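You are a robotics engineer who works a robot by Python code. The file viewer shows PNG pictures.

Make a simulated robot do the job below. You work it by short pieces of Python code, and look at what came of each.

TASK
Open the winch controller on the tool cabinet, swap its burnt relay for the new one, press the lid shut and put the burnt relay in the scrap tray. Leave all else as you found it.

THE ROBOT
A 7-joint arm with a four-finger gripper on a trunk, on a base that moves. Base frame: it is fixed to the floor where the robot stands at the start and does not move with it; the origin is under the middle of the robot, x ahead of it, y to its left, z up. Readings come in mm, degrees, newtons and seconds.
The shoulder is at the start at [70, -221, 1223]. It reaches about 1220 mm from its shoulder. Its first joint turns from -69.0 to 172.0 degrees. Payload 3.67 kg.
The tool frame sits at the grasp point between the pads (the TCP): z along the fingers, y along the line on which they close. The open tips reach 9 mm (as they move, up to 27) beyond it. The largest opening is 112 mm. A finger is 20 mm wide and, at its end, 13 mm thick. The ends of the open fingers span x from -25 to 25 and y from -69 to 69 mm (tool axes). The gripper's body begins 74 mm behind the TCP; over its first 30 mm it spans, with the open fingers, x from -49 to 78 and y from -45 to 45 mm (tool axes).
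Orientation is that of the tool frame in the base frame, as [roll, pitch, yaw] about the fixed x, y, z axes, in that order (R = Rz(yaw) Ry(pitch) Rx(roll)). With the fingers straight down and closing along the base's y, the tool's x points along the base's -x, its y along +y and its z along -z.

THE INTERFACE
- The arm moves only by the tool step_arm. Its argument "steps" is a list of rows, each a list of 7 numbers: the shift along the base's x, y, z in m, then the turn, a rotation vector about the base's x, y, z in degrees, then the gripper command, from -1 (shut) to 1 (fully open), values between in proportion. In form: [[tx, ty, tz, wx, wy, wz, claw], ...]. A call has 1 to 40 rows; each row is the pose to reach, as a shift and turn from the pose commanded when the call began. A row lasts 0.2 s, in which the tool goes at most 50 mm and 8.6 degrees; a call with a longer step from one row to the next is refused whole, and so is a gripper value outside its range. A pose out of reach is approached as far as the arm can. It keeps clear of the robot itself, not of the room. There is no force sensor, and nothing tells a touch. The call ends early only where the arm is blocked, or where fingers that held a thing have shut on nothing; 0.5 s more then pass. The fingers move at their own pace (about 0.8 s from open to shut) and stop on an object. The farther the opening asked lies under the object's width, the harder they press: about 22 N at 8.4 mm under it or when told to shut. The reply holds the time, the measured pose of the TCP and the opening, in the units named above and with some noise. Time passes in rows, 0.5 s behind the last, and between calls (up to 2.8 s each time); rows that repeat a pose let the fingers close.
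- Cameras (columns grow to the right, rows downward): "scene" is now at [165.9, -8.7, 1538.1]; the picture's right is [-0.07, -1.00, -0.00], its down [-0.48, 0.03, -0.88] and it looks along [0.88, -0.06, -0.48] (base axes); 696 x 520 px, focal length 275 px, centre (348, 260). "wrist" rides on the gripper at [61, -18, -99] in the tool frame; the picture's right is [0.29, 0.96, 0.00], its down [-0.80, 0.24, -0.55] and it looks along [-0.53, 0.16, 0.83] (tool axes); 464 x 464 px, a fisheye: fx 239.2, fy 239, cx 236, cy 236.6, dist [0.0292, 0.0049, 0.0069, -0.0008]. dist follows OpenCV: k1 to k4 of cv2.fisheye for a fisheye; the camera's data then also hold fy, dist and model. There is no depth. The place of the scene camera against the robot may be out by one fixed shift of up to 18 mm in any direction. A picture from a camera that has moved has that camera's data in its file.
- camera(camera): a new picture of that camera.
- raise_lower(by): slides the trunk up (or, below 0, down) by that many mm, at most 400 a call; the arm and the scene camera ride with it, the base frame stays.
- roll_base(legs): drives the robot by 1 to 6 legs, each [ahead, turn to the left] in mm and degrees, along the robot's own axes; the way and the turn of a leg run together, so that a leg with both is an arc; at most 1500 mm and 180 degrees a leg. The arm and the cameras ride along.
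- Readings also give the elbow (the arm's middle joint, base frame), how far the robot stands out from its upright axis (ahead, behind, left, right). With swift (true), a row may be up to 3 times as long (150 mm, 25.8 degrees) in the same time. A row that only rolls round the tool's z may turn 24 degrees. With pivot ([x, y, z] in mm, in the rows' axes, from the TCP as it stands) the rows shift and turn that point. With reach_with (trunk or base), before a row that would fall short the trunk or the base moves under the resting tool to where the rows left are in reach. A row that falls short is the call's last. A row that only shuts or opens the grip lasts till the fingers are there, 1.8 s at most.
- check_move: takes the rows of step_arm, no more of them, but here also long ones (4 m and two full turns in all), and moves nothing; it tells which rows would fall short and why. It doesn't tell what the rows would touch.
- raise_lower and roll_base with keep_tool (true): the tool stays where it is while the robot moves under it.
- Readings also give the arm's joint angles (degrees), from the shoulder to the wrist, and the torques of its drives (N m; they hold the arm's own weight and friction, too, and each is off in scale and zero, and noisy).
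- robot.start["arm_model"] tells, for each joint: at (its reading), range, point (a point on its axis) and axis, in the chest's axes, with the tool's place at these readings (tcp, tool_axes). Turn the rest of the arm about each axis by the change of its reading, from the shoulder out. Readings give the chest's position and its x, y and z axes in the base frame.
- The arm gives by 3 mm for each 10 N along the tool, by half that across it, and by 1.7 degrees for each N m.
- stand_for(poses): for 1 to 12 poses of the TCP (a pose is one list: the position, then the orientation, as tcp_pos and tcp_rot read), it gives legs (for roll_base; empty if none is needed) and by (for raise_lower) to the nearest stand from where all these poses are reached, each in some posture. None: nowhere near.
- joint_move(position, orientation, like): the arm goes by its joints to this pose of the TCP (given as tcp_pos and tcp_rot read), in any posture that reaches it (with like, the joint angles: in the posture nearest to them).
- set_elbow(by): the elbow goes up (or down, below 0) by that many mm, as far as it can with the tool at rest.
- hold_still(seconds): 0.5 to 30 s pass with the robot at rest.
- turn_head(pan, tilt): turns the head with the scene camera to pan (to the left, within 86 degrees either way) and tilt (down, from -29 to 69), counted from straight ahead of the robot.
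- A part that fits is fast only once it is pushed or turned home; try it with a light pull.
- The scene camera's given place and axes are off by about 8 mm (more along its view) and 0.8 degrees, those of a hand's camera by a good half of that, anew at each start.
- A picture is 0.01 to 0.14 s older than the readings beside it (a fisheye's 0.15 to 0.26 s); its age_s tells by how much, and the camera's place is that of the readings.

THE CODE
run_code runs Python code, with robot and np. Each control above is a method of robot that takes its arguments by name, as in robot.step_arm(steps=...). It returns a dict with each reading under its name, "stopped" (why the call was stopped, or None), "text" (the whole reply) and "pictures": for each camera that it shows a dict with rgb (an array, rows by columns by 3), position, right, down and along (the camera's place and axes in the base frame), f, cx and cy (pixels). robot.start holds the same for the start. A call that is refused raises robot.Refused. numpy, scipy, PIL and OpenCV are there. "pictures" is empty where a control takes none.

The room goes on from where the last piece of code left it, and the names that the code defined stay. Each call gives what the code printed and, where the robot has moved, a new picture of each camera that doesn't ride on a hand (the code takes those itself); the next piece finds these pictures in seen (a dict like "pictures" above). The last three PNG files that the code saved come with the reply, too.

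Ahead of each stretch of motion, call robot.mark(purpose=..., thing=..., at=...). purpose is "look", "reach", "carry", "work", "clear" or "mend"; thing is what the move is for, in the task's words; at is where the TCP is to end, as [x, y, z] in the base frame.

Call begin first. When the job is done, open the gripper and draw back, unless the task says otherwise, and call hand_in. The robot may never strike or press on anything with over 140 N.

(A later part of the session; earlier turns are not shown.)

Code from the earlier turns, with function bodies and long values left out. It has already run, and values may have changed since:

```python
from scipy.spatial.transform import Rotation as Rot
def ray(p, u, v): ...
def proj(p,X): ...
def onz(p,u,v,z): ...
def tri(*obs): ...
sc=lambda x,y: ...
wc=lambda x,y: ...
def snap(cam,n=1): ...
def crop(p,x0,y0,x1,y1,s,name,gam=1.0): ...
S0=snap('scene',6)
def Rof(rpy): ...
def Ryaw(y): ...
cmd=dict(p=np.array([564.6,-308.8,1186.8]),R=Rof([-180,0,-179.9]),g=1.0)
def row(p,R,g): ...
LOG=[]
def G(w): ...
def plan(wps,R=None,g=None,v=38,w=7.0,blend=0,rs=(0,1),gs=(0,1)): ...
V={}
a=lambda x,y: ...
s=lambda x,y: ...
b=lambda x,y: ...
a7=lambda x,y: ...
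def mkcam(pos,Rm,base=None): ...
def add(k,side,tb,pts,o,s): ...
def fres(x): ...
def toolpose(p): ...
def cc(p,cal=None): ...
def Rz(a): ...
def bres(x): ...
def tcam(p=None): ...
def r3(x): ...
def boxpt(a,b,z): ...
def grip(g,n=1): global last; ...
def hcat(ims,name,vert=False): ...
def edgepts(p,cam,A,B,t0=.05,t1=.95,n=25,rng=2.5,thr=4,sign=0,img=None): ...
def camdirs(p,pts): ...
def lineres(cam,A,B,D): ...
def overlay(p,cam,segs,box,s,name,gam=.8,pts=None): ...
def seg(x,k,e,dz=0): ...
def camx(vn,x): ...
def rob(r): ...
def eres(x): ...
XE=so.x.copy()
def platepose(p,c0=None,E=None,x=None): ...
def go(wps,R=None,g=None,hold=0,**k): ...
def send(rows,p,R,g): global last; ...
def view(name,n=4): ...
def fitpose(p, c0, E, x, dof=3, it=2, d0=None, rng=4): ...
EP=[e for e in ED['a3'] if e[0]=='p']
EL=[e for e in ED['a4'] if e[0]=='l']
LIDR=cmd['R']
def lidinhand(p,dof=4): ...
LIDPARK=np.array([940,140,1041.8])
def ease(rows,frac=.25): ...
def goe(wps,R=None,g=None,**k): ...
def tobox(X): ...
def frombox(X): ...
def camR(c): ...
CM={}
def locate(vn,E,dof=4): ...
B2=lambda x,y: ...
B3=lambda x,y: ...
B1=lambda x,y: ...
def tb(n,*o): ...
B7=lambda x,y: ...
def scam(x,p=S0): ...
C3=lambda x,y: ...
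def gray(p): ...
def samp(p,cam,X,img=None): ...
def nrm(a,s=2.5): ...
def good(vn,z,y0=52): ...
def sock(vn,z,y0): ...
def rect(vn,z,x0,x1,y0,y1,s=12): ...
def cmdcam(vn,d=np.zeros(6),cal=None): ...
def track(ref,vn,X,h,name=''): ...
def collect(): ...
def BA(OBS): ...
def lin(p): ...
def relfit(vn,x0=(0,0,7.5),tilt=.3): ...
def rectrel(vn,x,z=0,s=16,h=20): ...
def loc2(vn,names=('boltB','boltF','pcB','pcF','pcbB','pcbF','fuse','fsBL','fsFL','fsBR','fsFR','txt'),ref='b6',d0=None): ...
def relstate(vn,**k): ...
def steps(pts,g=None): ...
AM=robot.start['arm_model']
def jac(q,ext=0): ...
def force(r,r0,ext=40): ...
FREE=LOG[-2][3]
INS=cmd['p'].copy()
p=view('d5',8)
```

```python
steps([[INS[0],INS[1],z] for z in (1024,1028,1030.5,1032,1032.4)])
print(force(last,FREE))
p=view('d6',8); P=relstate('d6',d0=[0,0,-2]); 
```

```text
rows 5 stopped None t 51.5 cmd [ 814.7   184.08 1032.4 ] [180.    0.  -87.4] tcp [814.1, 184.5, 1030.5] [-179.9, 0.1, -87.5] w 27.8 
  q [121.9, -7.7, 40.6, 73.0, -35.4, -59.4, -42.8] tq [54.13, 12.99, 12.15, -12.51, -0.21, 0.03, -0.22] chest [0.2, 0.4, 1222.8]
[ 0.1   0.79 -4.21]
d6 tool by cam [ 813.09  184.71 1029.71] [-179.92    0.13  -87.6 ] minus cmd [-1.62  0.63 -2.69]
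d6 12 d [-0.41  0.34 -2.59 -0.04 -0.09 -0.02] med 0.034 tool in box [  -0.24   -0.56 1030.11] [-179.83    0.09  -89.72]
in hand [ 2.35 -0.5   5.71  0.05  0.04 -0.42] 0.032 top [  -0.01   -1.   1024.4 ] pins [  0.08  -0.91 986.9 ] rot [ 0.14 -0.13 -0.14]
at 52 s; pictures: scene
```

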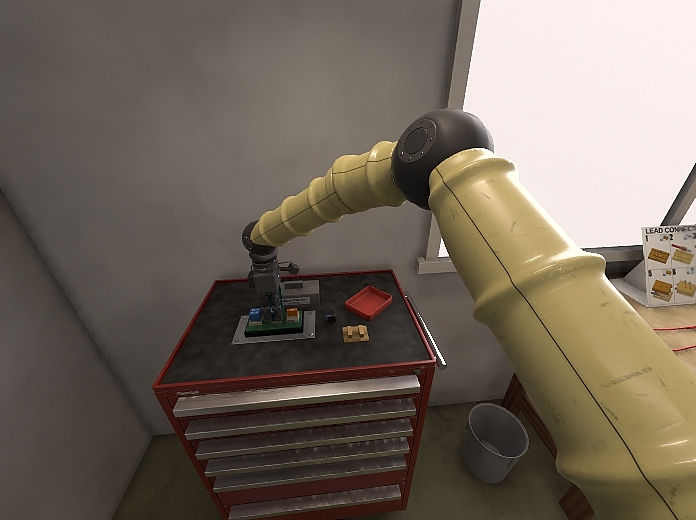

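```python
robot.mark(purpose='clear',thing='new relay',at=[815,184,1090])
steps([[INS[0],INS[1],1030.2]]*2,G(44))
p=view('d7',4)
if last['width']>38:
    robot.mark(purpose='reach',thing='lid of the winch controller',at=LIDPARK.round().tolist())
    goe([[INS[0],INS[1],1092],[940,140,1092],LIDPARK],LIDR,G(38),v=26,blend=22,gs=(.3,.7))
    p=view('e1',6); print(lidinhand(p)); crop(p,0,0,464,464,2,'a.png',.8)
    hcat([crop(V[n],320,200,420,330,6,'b.png',.7) for n in('b1','e1')],'b.png')
    S2=snap('scene',6); crop(S2,225,270,345,350,10,'c.png',.7)
```

```text
rows 2 stopped None t 52.2 cmd [ 814.7   184.08 1030.2 ] [180.    0.  -87.4] tcp [814.5, 184.5, 1030.5] [-179.9, 0.1, -87.5] w 44.4 
  q [121.8, -7.7, 40.6, 72.9, -35.4, -59.4, -42.8] tq [51.14, 11.21, 10.94, -10.89, -0.09, 0.07, -0.16] chest [-0.0, 0.4, 1223.1]
d7 tool by cam [ 813.48  184.56 1029.65] [-179.93    0.16  -87.61] minus cmd [-1.23  0.48 -0.55]
rows 12 stopped None t 55.0 cmd [ 940.   140.  1041.8] [180.     0.   -87.85] tcp [938.7, 141.3, 1041.0] [179.8, 0.2, -88.1] w 38.5 
  q [111.9, -8.7, 39.1, 48.2, -34.6, -71.5, -55.4] tq [57.82, 7.88, 9.45, -11.79, -0.05, 0.05, -0.18] chest [-0.2, 0.2, 1222.4]
e1 tool by cam [ 940.37  140.77 1041.52] [179.83   0.24 -88.09] minus cmd [ 0.37  0.77 -0.28]
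(array([ 0.78, -0.74, -1.52,  0.  ,  0.  ,  0.3 ]), 0.06)
at 55 s; pictures: scene, a.png, b.png, c.png
```

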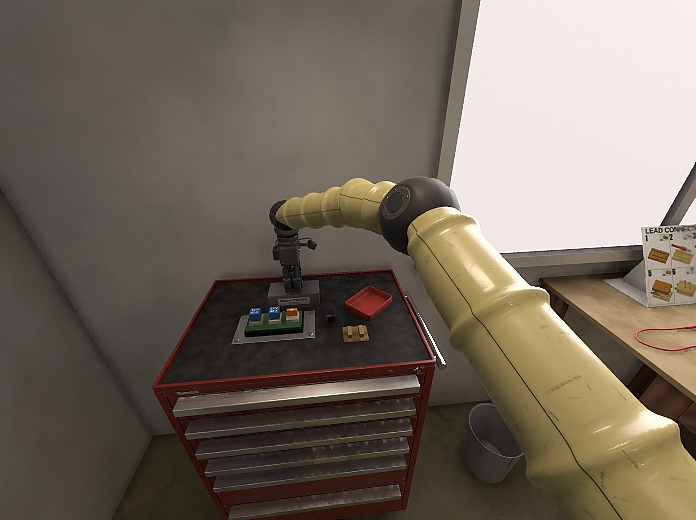

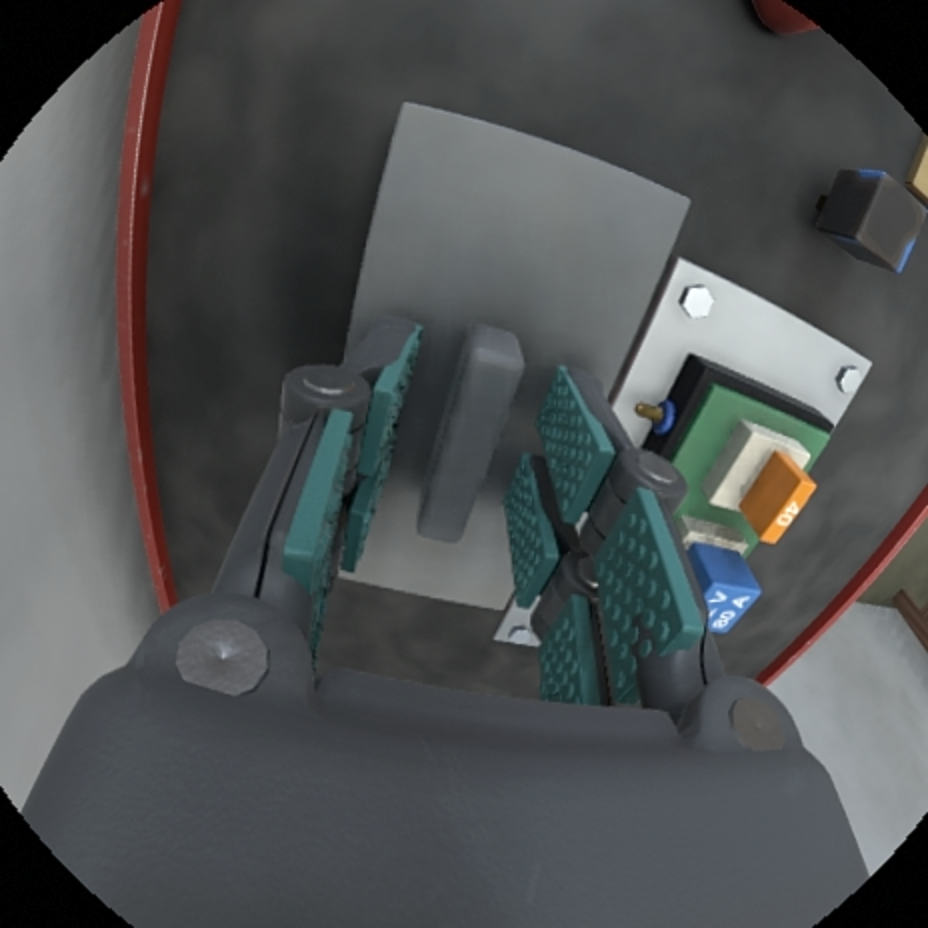

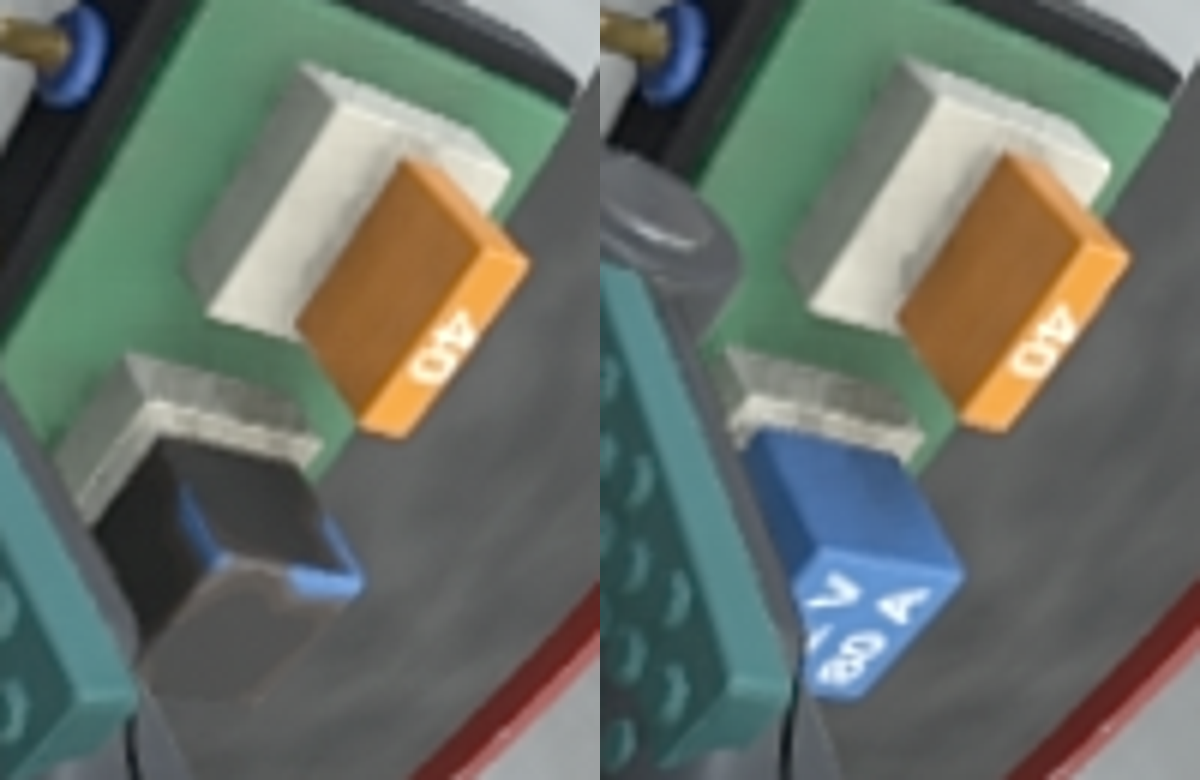

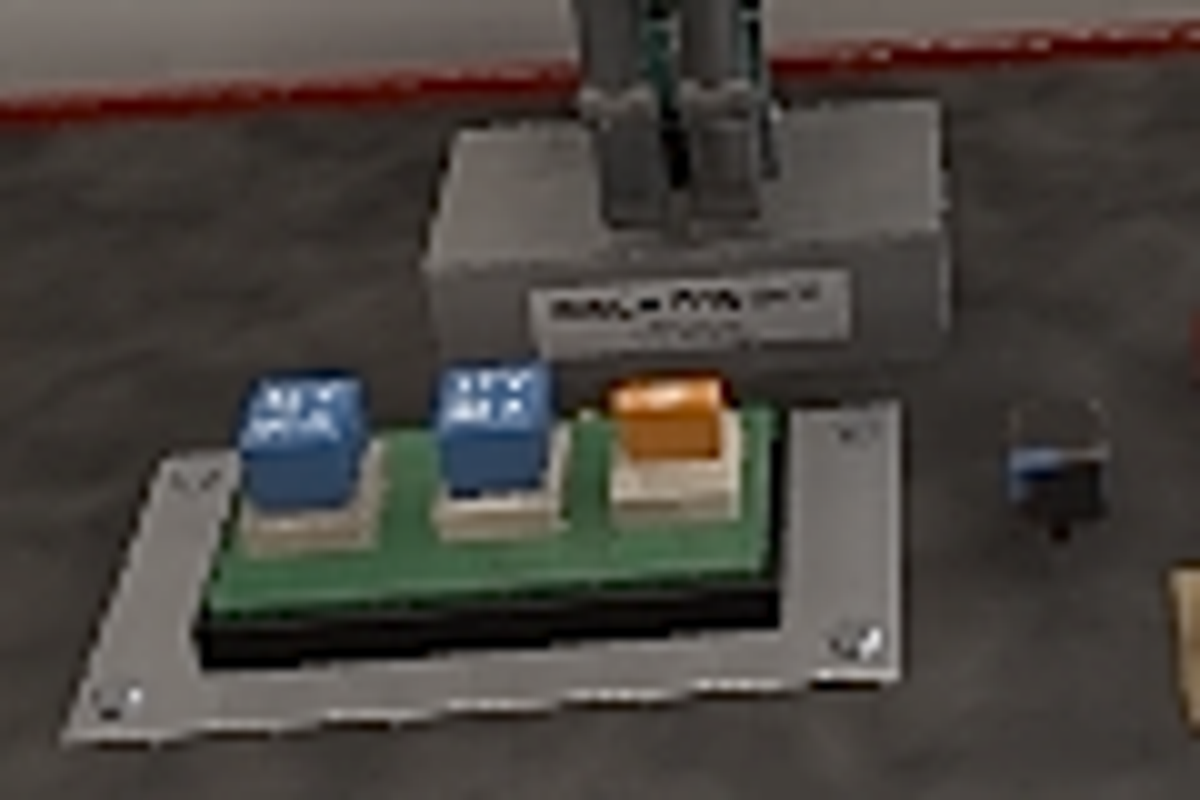

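```python
grip(-1,2)
if 12<last['width']<16:
    robot.mark(purpose='carry',thing='lid of the winch controller',at=[814,185,1064])
    rows,p_,R_,g_=plan([[940,140,1146],[814.2,185.2,1146],[814.2,185.2,1080]],v=26,blend=26)
    T=np.array([814.2,185.2,1074])
    rows+=[row(T+[0,0,2.5],LIDR,-1),row(T+[0,0,.5],LIDR,-1),row(T,LIDR,-1)]
    send(rows,T,LIDR,-1); FREE=LOG[-1][3]
    p=view('e2',6); print(lidinhand(p)); crop(p,0,0,464,464,2,'a.png',.8)
    S2=snap('scene',4); crop(S2,225,280,325,350,10,'c.png',.7)
def lidrel(n,dof=4):
    c=cmdcam(n); a_,e1=fitpose(V[n],c,EP,XE,4); b_,e2=fitpose(V[n],c,EL,XE,dof,d0=[0,0,V[n]['tcp'][2]-1064,0,0,0]); print(n,'lid minus plate',b_-a_,e1,e2); return b_-a_
for n in('a3','a4','a6','a7','e2'): lidrel(n)
```

```text
grip None t 55.9 [938.6, 141.4, 1040.8] [179.7, 0.2, -88.1] w 14.1 tq [58.19, 7.74, 9.43, -11.97, -0.21, 0.17, -0.09]
rows 16 stopped None t 59.3 cmd [ 814.2  185.2 1074. ] [180.     0.   -87.85] tcp [813.6, 184.9, 1073.9] [179.8, 0.2, -88.1] w 14.1 
  q [124.3, -7.1, 42.0, 72.4, -34.1, -62.5, -43.1] tq [50.82, 11.91, 11.13, -11.54, -0.16, 0.19, -0.16] chest [-0.1, 0.3, 1222.9]
e2 tool by cam [ 814.2   185.61 1072.75] [179.84   0.28 -88.02] minus cmd [-0.    0.41 -1.25]
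(array([ 0.45, -0.56, -1.13,  0.  ,  0.  , -0.01]), 0.09)
a3 lid minus plate [ 0.06 -0.29  0.26  0.   -0.    0.09] 0.01 0.08
a4 lid minus plate [ 0.07 -0.31  0.29  0.   -0.    0.09] 0.01 0.08
a6 lid minus plate [-0.04 -0.39  1.49  0.   -0.    0.21] 0.02 0.11
a7 lid minus plate [-0.8  -0.59 13.23  0.   -0.    0.18] 0.02 0.09
e2 lid minus plate [ 0.32 -0.59 11.52  0.   -0.    0.01] 0.08 0.1
at 59 s; pictures: scene, a.png, c.png
```

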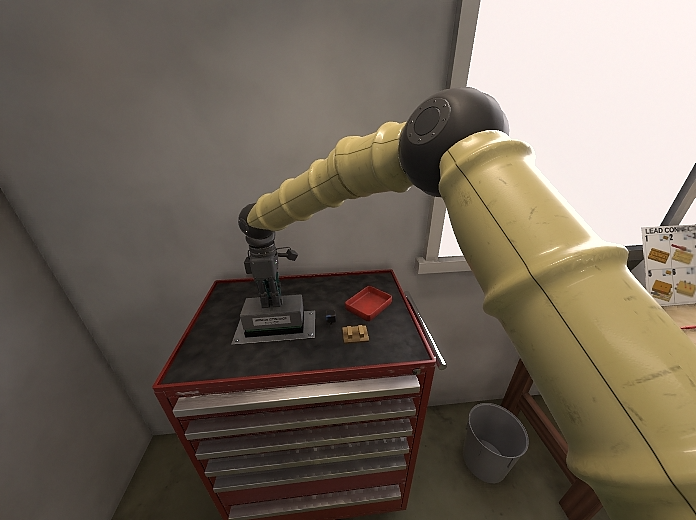

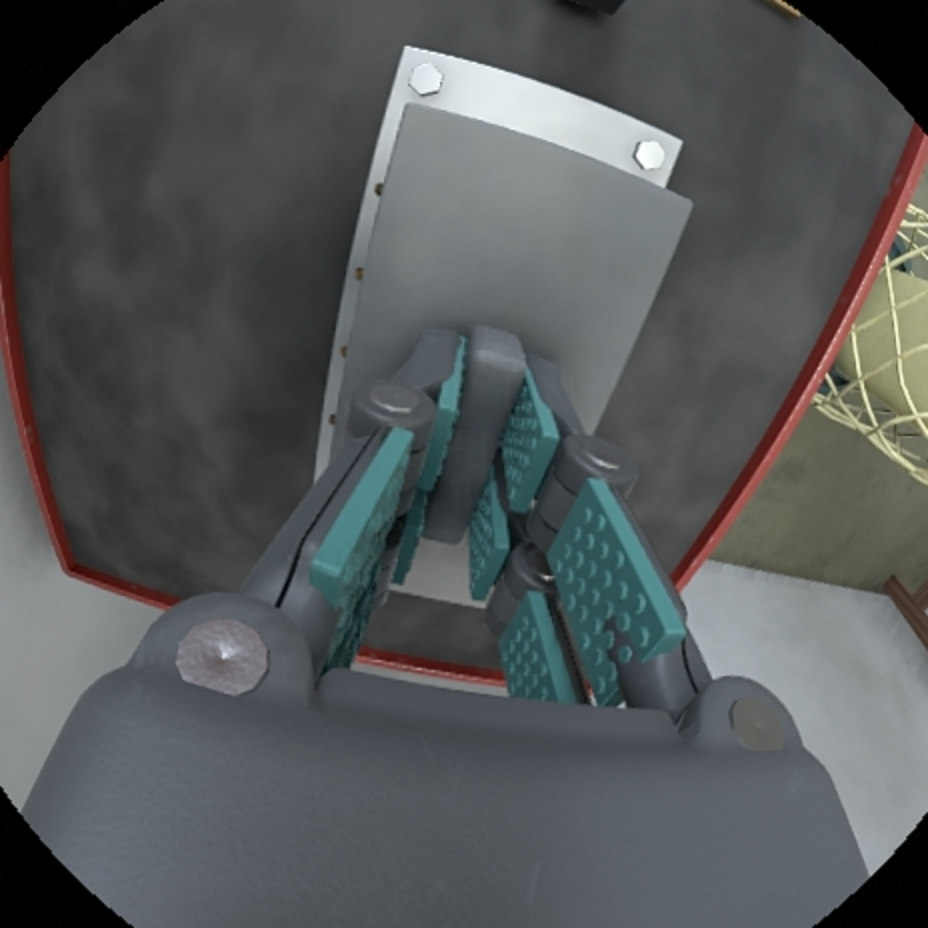

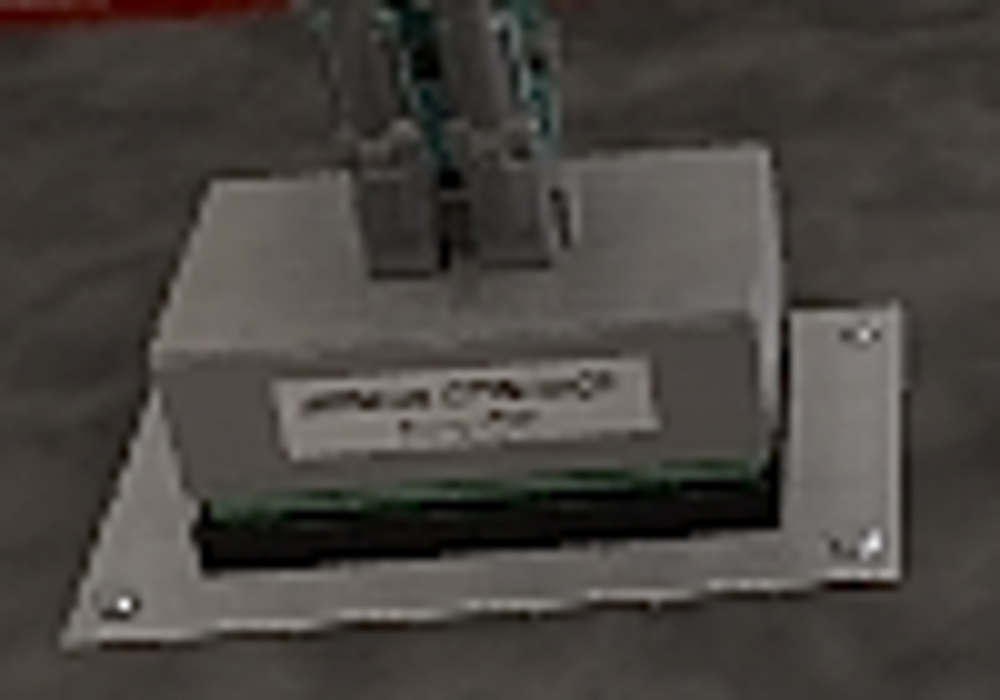

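```python
robot.mark(purpose='work',thing='lid of the winch controller',at=[814,185,1062])
LX,LY=814.0,185.4
steps([[LX,LY,z] for z in (1071.5,1068.5,1065.5,1063,1060.5,1058,1056,1054.5,1054)])
print(force(last,FREE,80))
p=view('e3',6); print(lidinhand(p))
def lidrel(n,dof=4):
    c=cmdcam(n,np.r_[0,0,V[n]['tcp'][2]-V[n]['cp'][2],0,0,0]); a_,e1=fitpose(V[n],c,EP,XE,4); b_,e2=fitpose(V[n],c,EL,XE,dof); print(n,'lid minus plate',b_-a_,e1,e2); return b_-a_
lidrel('e3');crop(p,0,0,464,464,2,'a.png',.8)
```

```text
rows 9 stopped None t 61.3 cmd [ 814.   185.4 1054. ] [180.     0.   -87.85] tcp [812.2, 186.4, 1063.1] [-179.9, 0.2, -88.1] w 14.1 
  q [123.6, -7.4, 41.5, 72.3, -34.3, -61.6, -43.0] tq [36.62, 6.64, 6.62, -2.86, 0.22, -0.45, -0.08] chest [-1.4, -0.3, 1223.6]
[ 2.52  0.59 19.16]
e3 tool by cam [ 813.58  185.21 1063.84] [-179.94    0.33  -88.02] minus cmd [-0.42 -0.19  9.84]
(array([ 0.32, -0.58, -1.05,  0.  ,  0.  ,  0.  ]), 0.09)
e3 lid minus plate [ 0.08 -0.46  0.53  0.   -0.   -0.06] 0.07 0.11
at 61 s; pictures: scene, a.png
```

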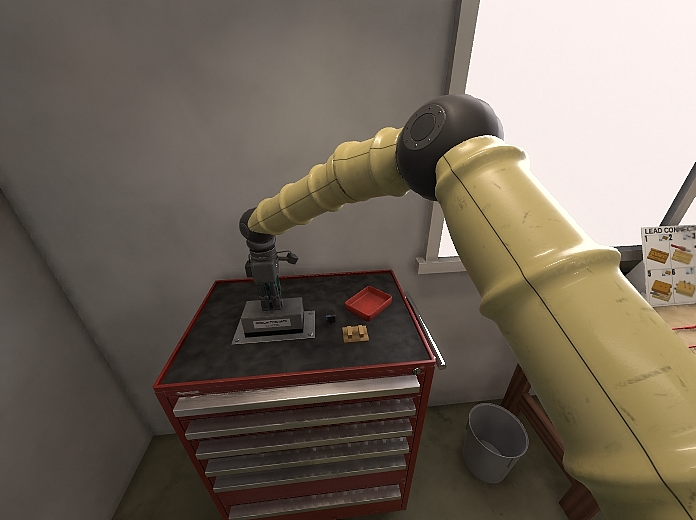

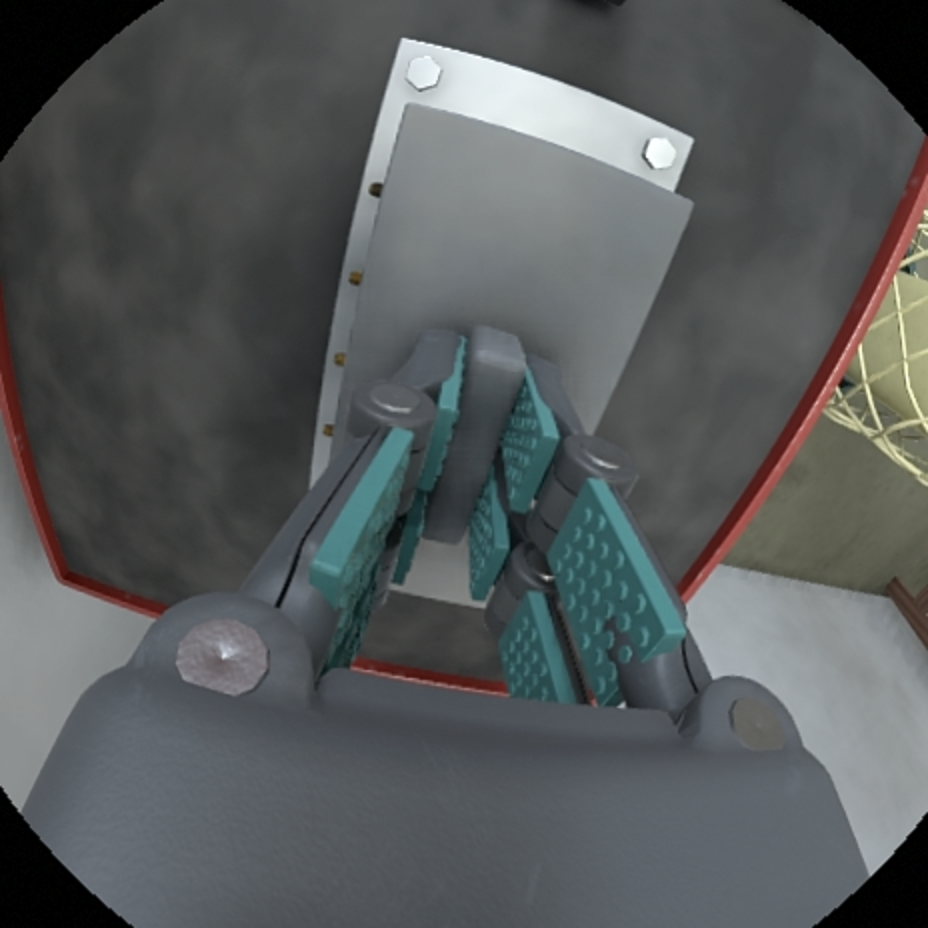

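```python
steps([[LX,LY,z] for z in (1058,1061.5,1063.8,1065,1065.3)])
print(force(last,FREE,80))
p=view('e4',6); print(lidinhand(p)); lidrel('e4'); 
for n in('a4','a6','e3','e4'): lidrel(n,6)
```

```text
rows 5 stopped None t 62.4 cmd [ 814.   185.4 1065.3] [180.     0.   -87.85] tcp [812.3, 186.5, 1063.1] [179.9, 0.2, -88.0] w 14.1 
  q [123.8, -7.4, 41.5, 72.5, -34.2, -61.7, -43.0] tq [53.9, 11.07, 13.21, -12.74, 0.08, 0.63, -0.11] chest [0.9, 0.3, 1221.4]
[-0.11 -1.87 -3.36]
e4 tool by cam [ 815.11  185.43 1063.46] [-179.96    0.16  -88.08] minus cmd [ 1.11  0.03 -1.84]
(array([ 0.31, -0.57, -0.98,  0.  ,  0.  , -0.  ]), 0.08)
e4 lid minus plate [ 0.24 -0.3   0.05  0.   -0.   -0.07] 0.04 0.09
a4 lid minus plate [-0.04 -0.39  0.19  0.22 -0.04  0.13] 0.02 0.06
a6 lid minus plate [-0.11 -0.49  1.3   0.3   0.2   0.27] 0.02 0.06
e3 lid minus plate [-0.06 -0.59  0.29  0.34  0.17  0.  ] 0.07 0.09
e4 lid minus plate [ 0.26 -0.38 -0.14  0.17  0.48 -0.06] 0.04 0.08
at 62 s; pictures: scene
```

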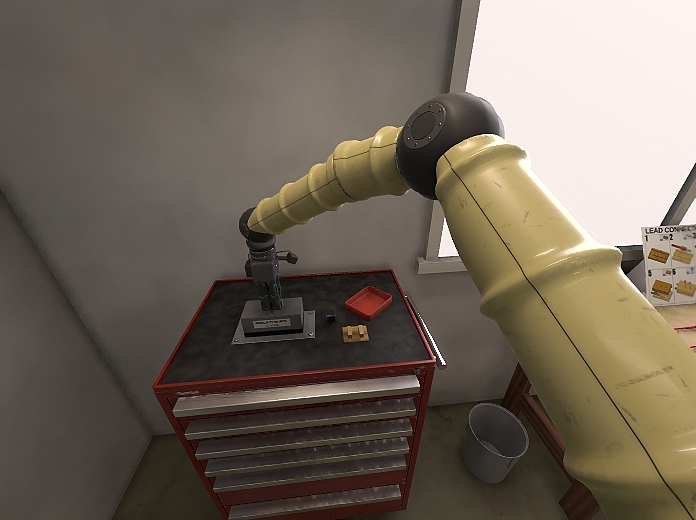

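```python
robot.mark(purpose='clear',thing='lid of the winch controller',at=[814,185,1110])
steps([[LX,LY,1063.5]]*2,G(46))
if last['width']>35:
    print('burnt top',tri((CM['c3'],801/2.5,298/2.5),(cmdcam('e1'),891/2,223/2)))
    BP=np.array([821.5,22,1002.5])
    robot.mark(purpose='reach',thing='burnt relay',at=BP.round().tolist())
    goe([[LX,LY,1112],[BP[0],BP[1],1105],BP],v=30,blend=26)
    p=view('f1',4); crop(p,0,0,464,464,2,'a.png',.8)
    S2=snap('scene',6); hcat([crop(S0,225,290,325,350,10,'b.png',.7),crop(S2,225,290,325,350,10,'b.png',.7)],'b.png',True)
```

```text
rows 2 stopped None t 63.1 cmd [ 814.   185.4 1063.5] [180.     0.   -87.85] tcp [812.4, 186.8, 1063.0] [179.9, 0.2, -87.9] w 45.6 
  q [123.8, -7.4, 41.5, 72.4, -34.2, -61.7, -43.0] tq [50.68, 12.13, 11.5, -11.18, -0.03, 0.07, -0.21] chest [0.9, 0.4, 1221.6]
burnt top (array([819.25,  19.54, 993.87]), [0.3, 0.3])
rows 13 stopped None t 66.2 cmd [ 821.5   22.  1002.5] [180.     0.   -87.85] tcp [822.1, 23.9, 1001.7] [179.9, 0.2, -87.9] w 45.6 
  q [123.6, 4.9, 35.6, 84.5, -40.3, -53.5, -47.1] tq [51.54, 6.34, 12.0, -9.27, -0.2, 0.22, -0.19] chest [0.7, 0.6, 1221.7]
f1 tool by cam [ 822.14   23.95 1001.79] [179.92   0.34 -88.12] minus cmd [ 0.64  1.95 -0.71]
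at 66 s; pictures: scene, a.png, b.png
```

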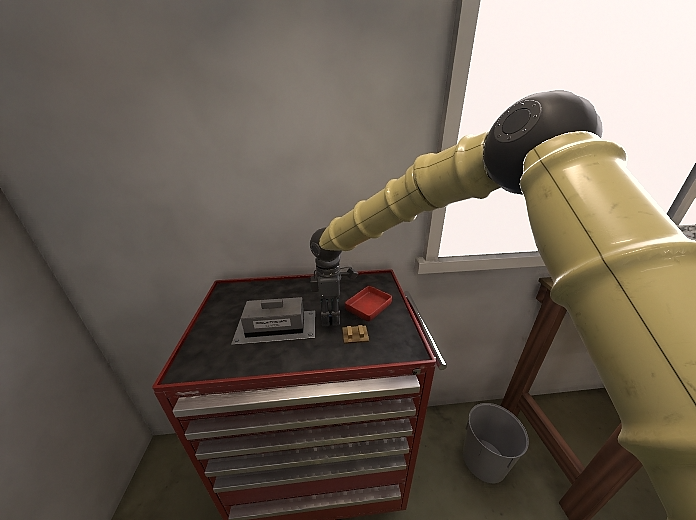

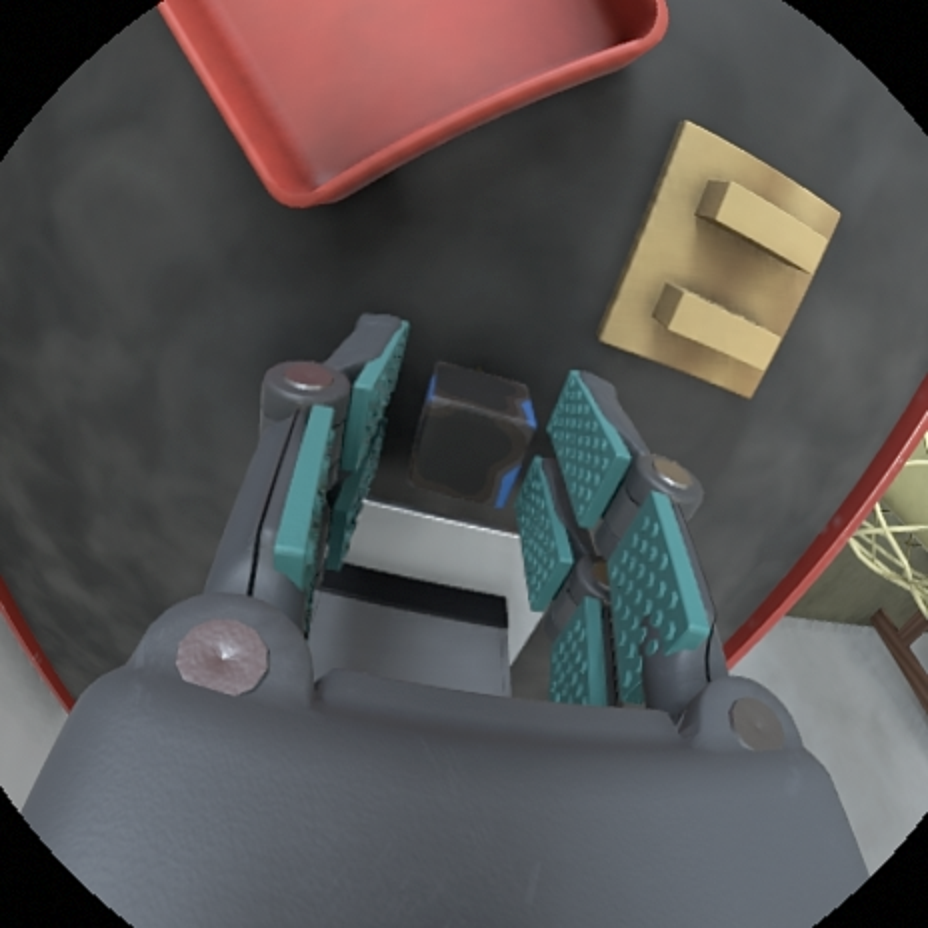

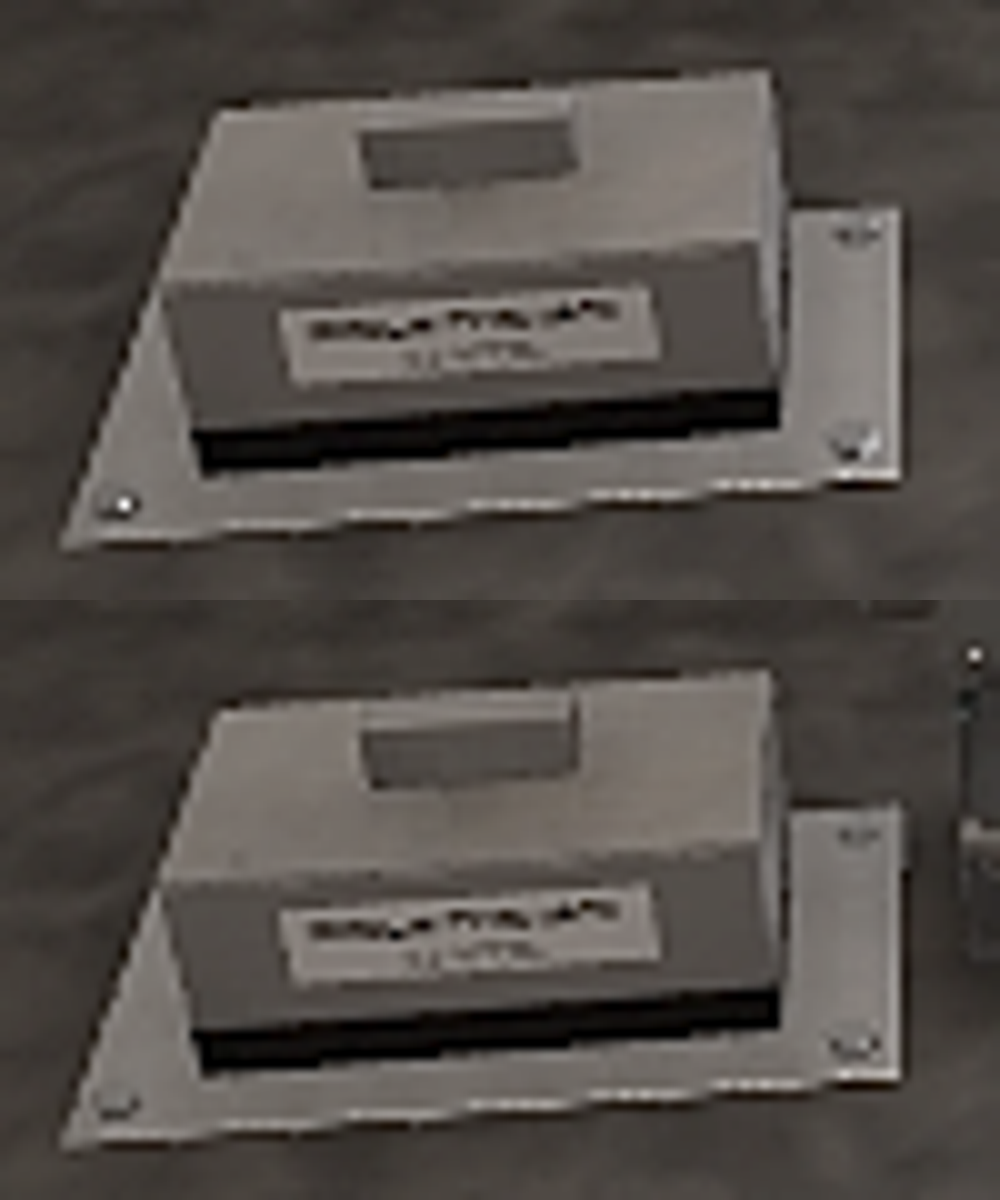

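```python
k1=cmdcam('c1');k4=cmdcam('c4');kf=cmdcam('f1')
tl=tri((kf,296/2,205/2),(k4,908/2,406/2)); tn=tri((kf,660/2,34/2),(k4,756/2,390/2),(k1,96/2,313/2)); tf=tri((k1,112/2,615/2),(k4,815/2,599/2)); print(tl,tn,tf)
TC_=(tn[0]+tf[0])/2; print(TC_)
TP=np.array([TC_[0],TC_[1],1004.5])
assert np.linalg.norm(TP[:2]-[894,-105])<12
grip(-1,2)
if 26<last['width']<30:
    robot.mark(purpose='carry',thing='burnt relay',at=TP.round().tolist())
    TR_=Ryaw(-135)
    rows,p_,R_,g_=plan([BP+[0,0,62],TP+[0,0,60],TP+[0,0,7]],TR_,v=26,blend=28,rs=(.15,.8))
    rows+=[row(TP+[0,0,3],TR_,-1),row(TP+[0,0,.7],TR_,-1),row(TP,TR_,-1)]
    send(rows,TP,TR_,-1)
    p=view('f2',4); crop(p,0,0,464,464,2,'a.png',.8)
    S2=snap('scene',4); crop(S2,320,260,430,350,10,'b.png',.7)
```

```text
(array([878.3 , -27.77, 988.15]), [0.3, 0.3]) (array([812.68, -92.5 , 987.85]), [1.2, 1.0, 1.1]) (array([ 971.54, -115.77,  984.93]), [2.7, 2.7])
[ 892.11 -104.13  986.39]
grip None t 66.9 [821.0, 23.9, 1002.7] [179.9, 0.2, -87.9] w 28.2 tq [51.16, 6.12, 12.17, -9.45, -0.05, 0.05, -0.19]
rows 16 stopped None t 70.4 cmd [ 892.11 -104.13 1004.5 ] [ 180.    0. -135.] tcp [892.5, -102.5, 1006.3] [179.9, 0.1, -135.0] w 28.2 
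  q [123.8, 6.9, 23.8, 76.7, -29.1, -54.0, -18.5] tq [50.14, 2.98, 7.92, -9.22, -0.27, 0.32, -0.11] chest [-0.3, -0.4, 1222.6]
f2 tool by cam [ 891.48 -103.93 1005.28] [ 179.84    0.12 -135.11] minus cmd [-0.63  0.2   0.78]
at 70 s; pictures: scene, a.png, b.png
```

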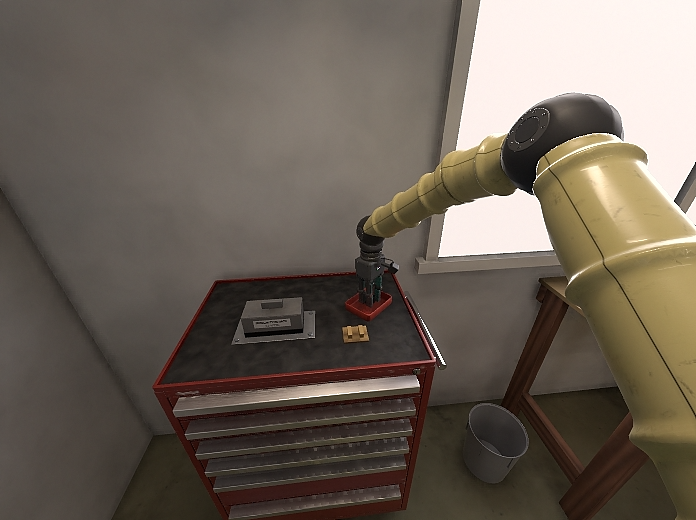

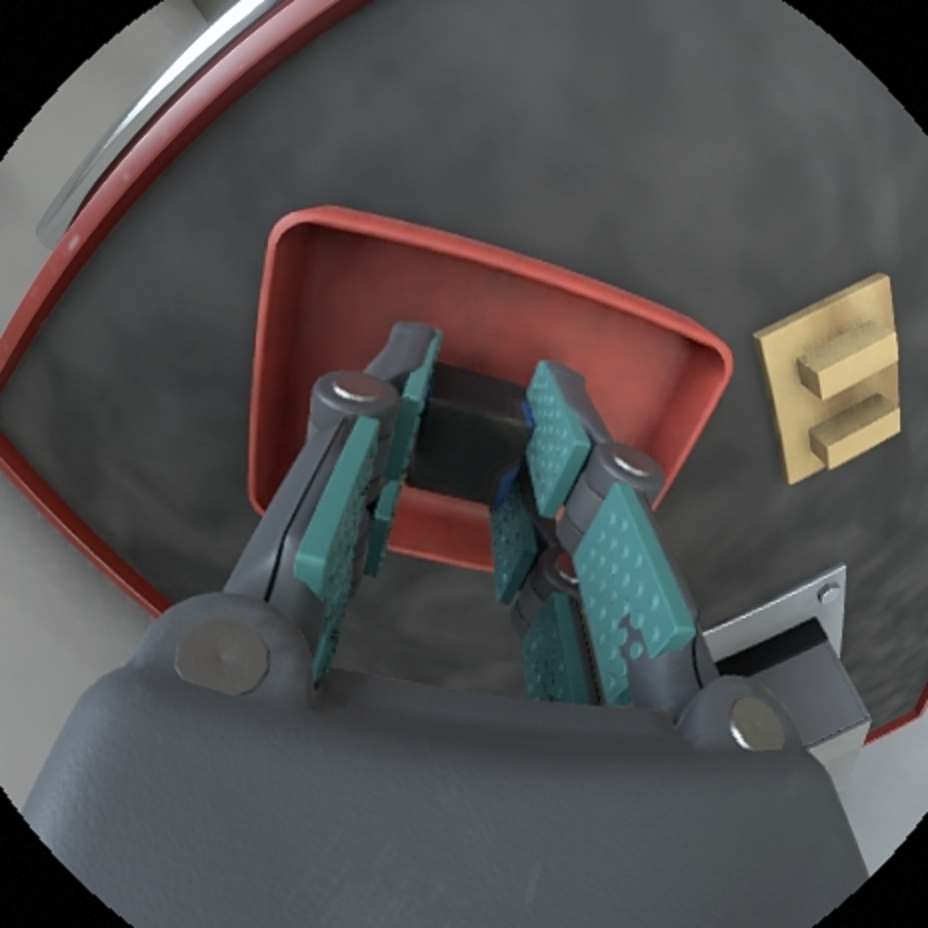

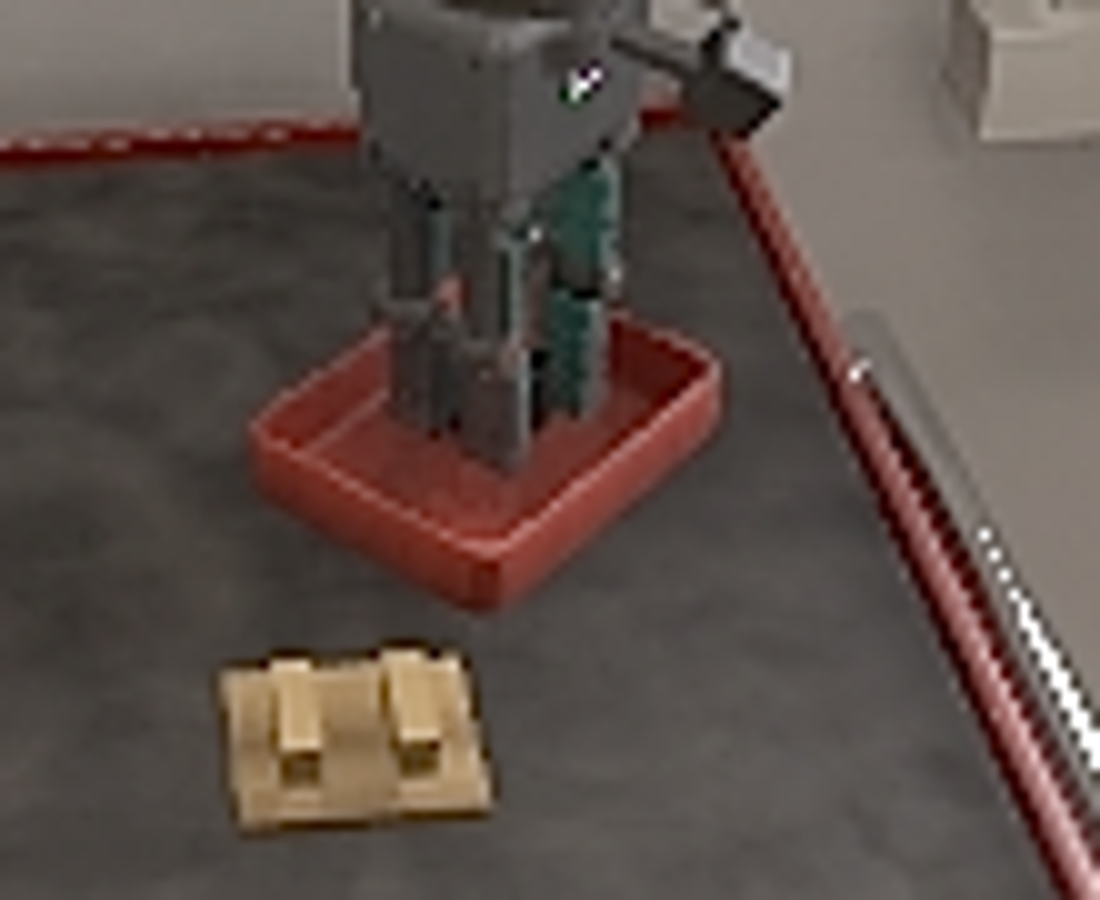

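```python
END=[790,-190,1170]
robot.mark(purpose='clear',thing='burnt relay',at=END)
grip(G(48))
goe([TP+[0,0,90],END],g=1.0,v=32,blend=40,gs=(.35,.8))
p=view('f3',4); crop(p,0,0,464,464,2,'a.png',.8)
S2=snap('scene',6); hcat([crop(S0,210,260,450,370,5,'b.png',.7),crop(S2,210,260,450,370,5,'b.png',.7)],'b.png',True)
```

```text
grip None t 71.2 [890.6, -102.5, 1003.4] [179.9, 0.2, -135.0] w 48.5 tq [54.17, 2.25, 9.09, -10.46, -0.18, 0.23, -0.12]
rows 11 stopped None t 73.8 cmd [ 790. -190. 1170.] [ 180.    0. -135.] tcp [789.1, -189.2, 1168.5] [179.8, -0.2, -135.1] w 111.9 
  q [143.8, 16.7, 21.8, 93.3, -30.2, -59.8, -19.5] tq [44.57, -2.91, 10.32, -11.03, -0.09, 0.12, -0.12] chest [0.8, 0.3, 1221.6]
f3 tool by cam [ 788.98 -190.38 1169.55] [ 179.76   -0.12 -135.02] minus cmd [-1.02 -0.38 -0.45]
at 74 s; pictures: scene, a.png, b.png
```

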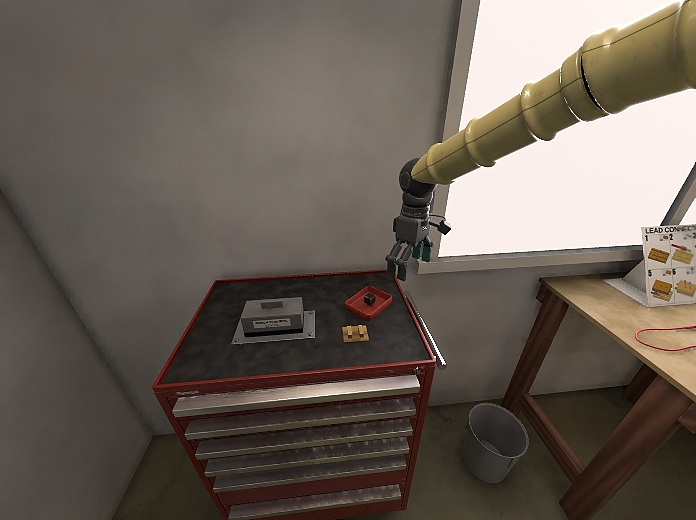

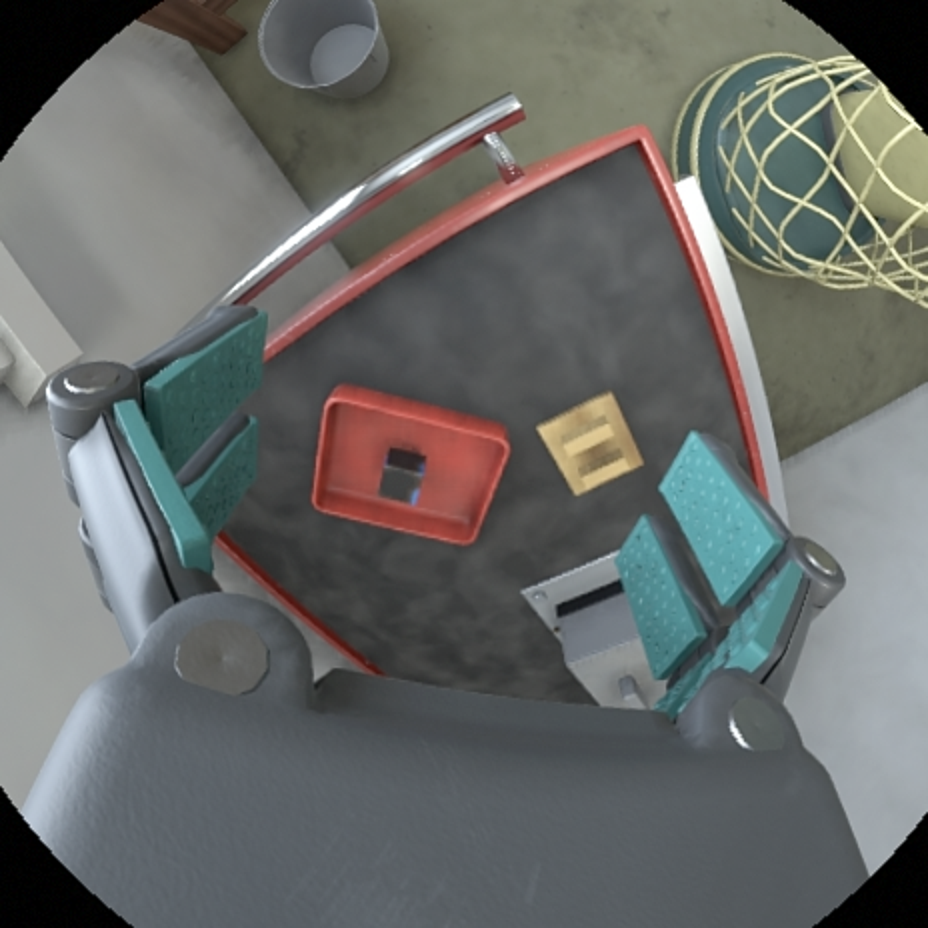

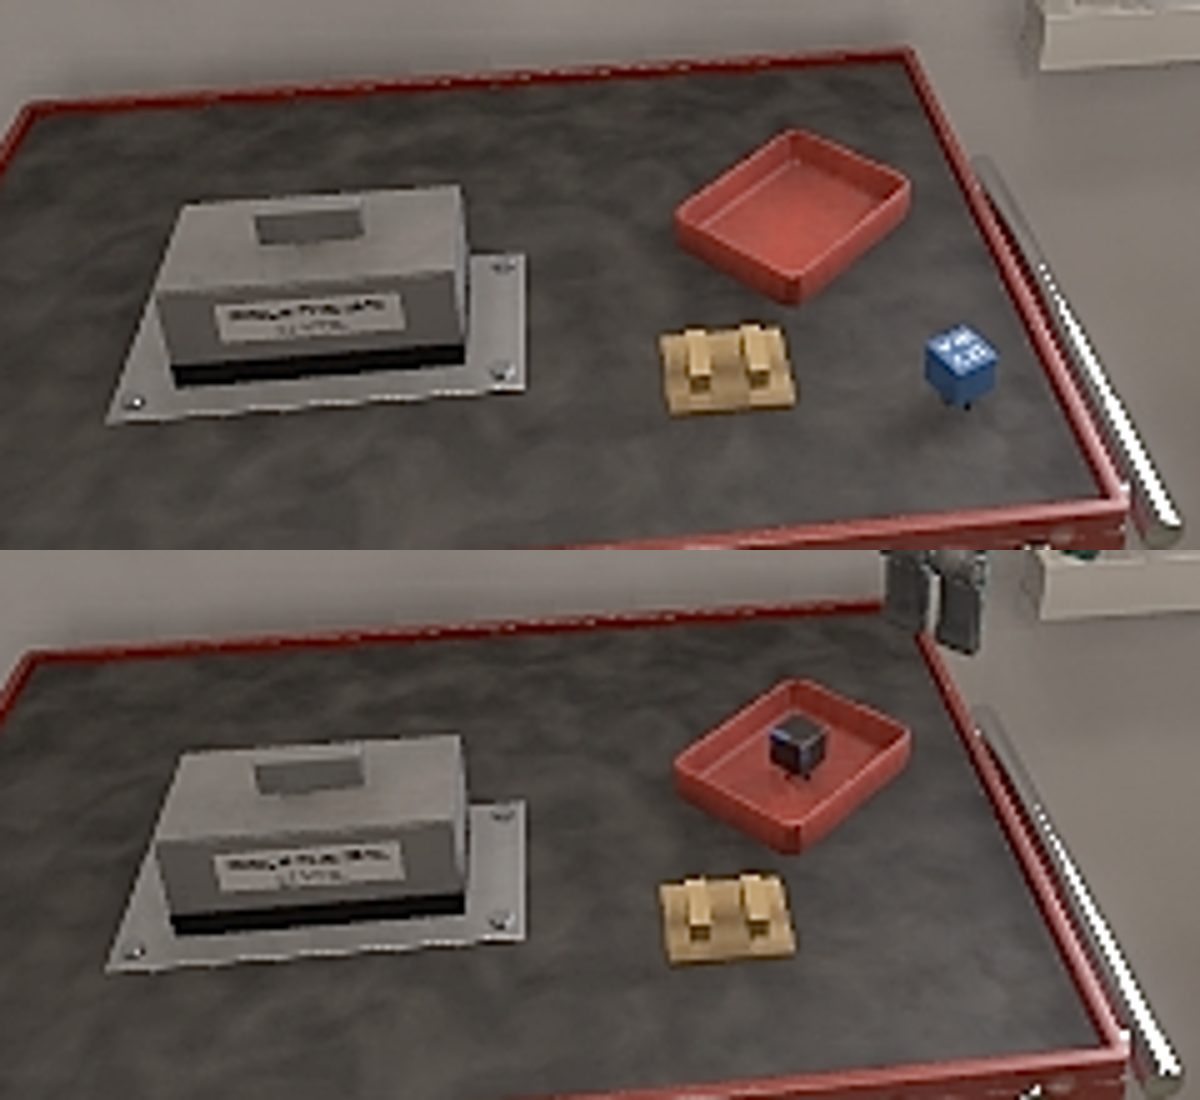

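Request:
hand_in()

```text
Handed in.
```

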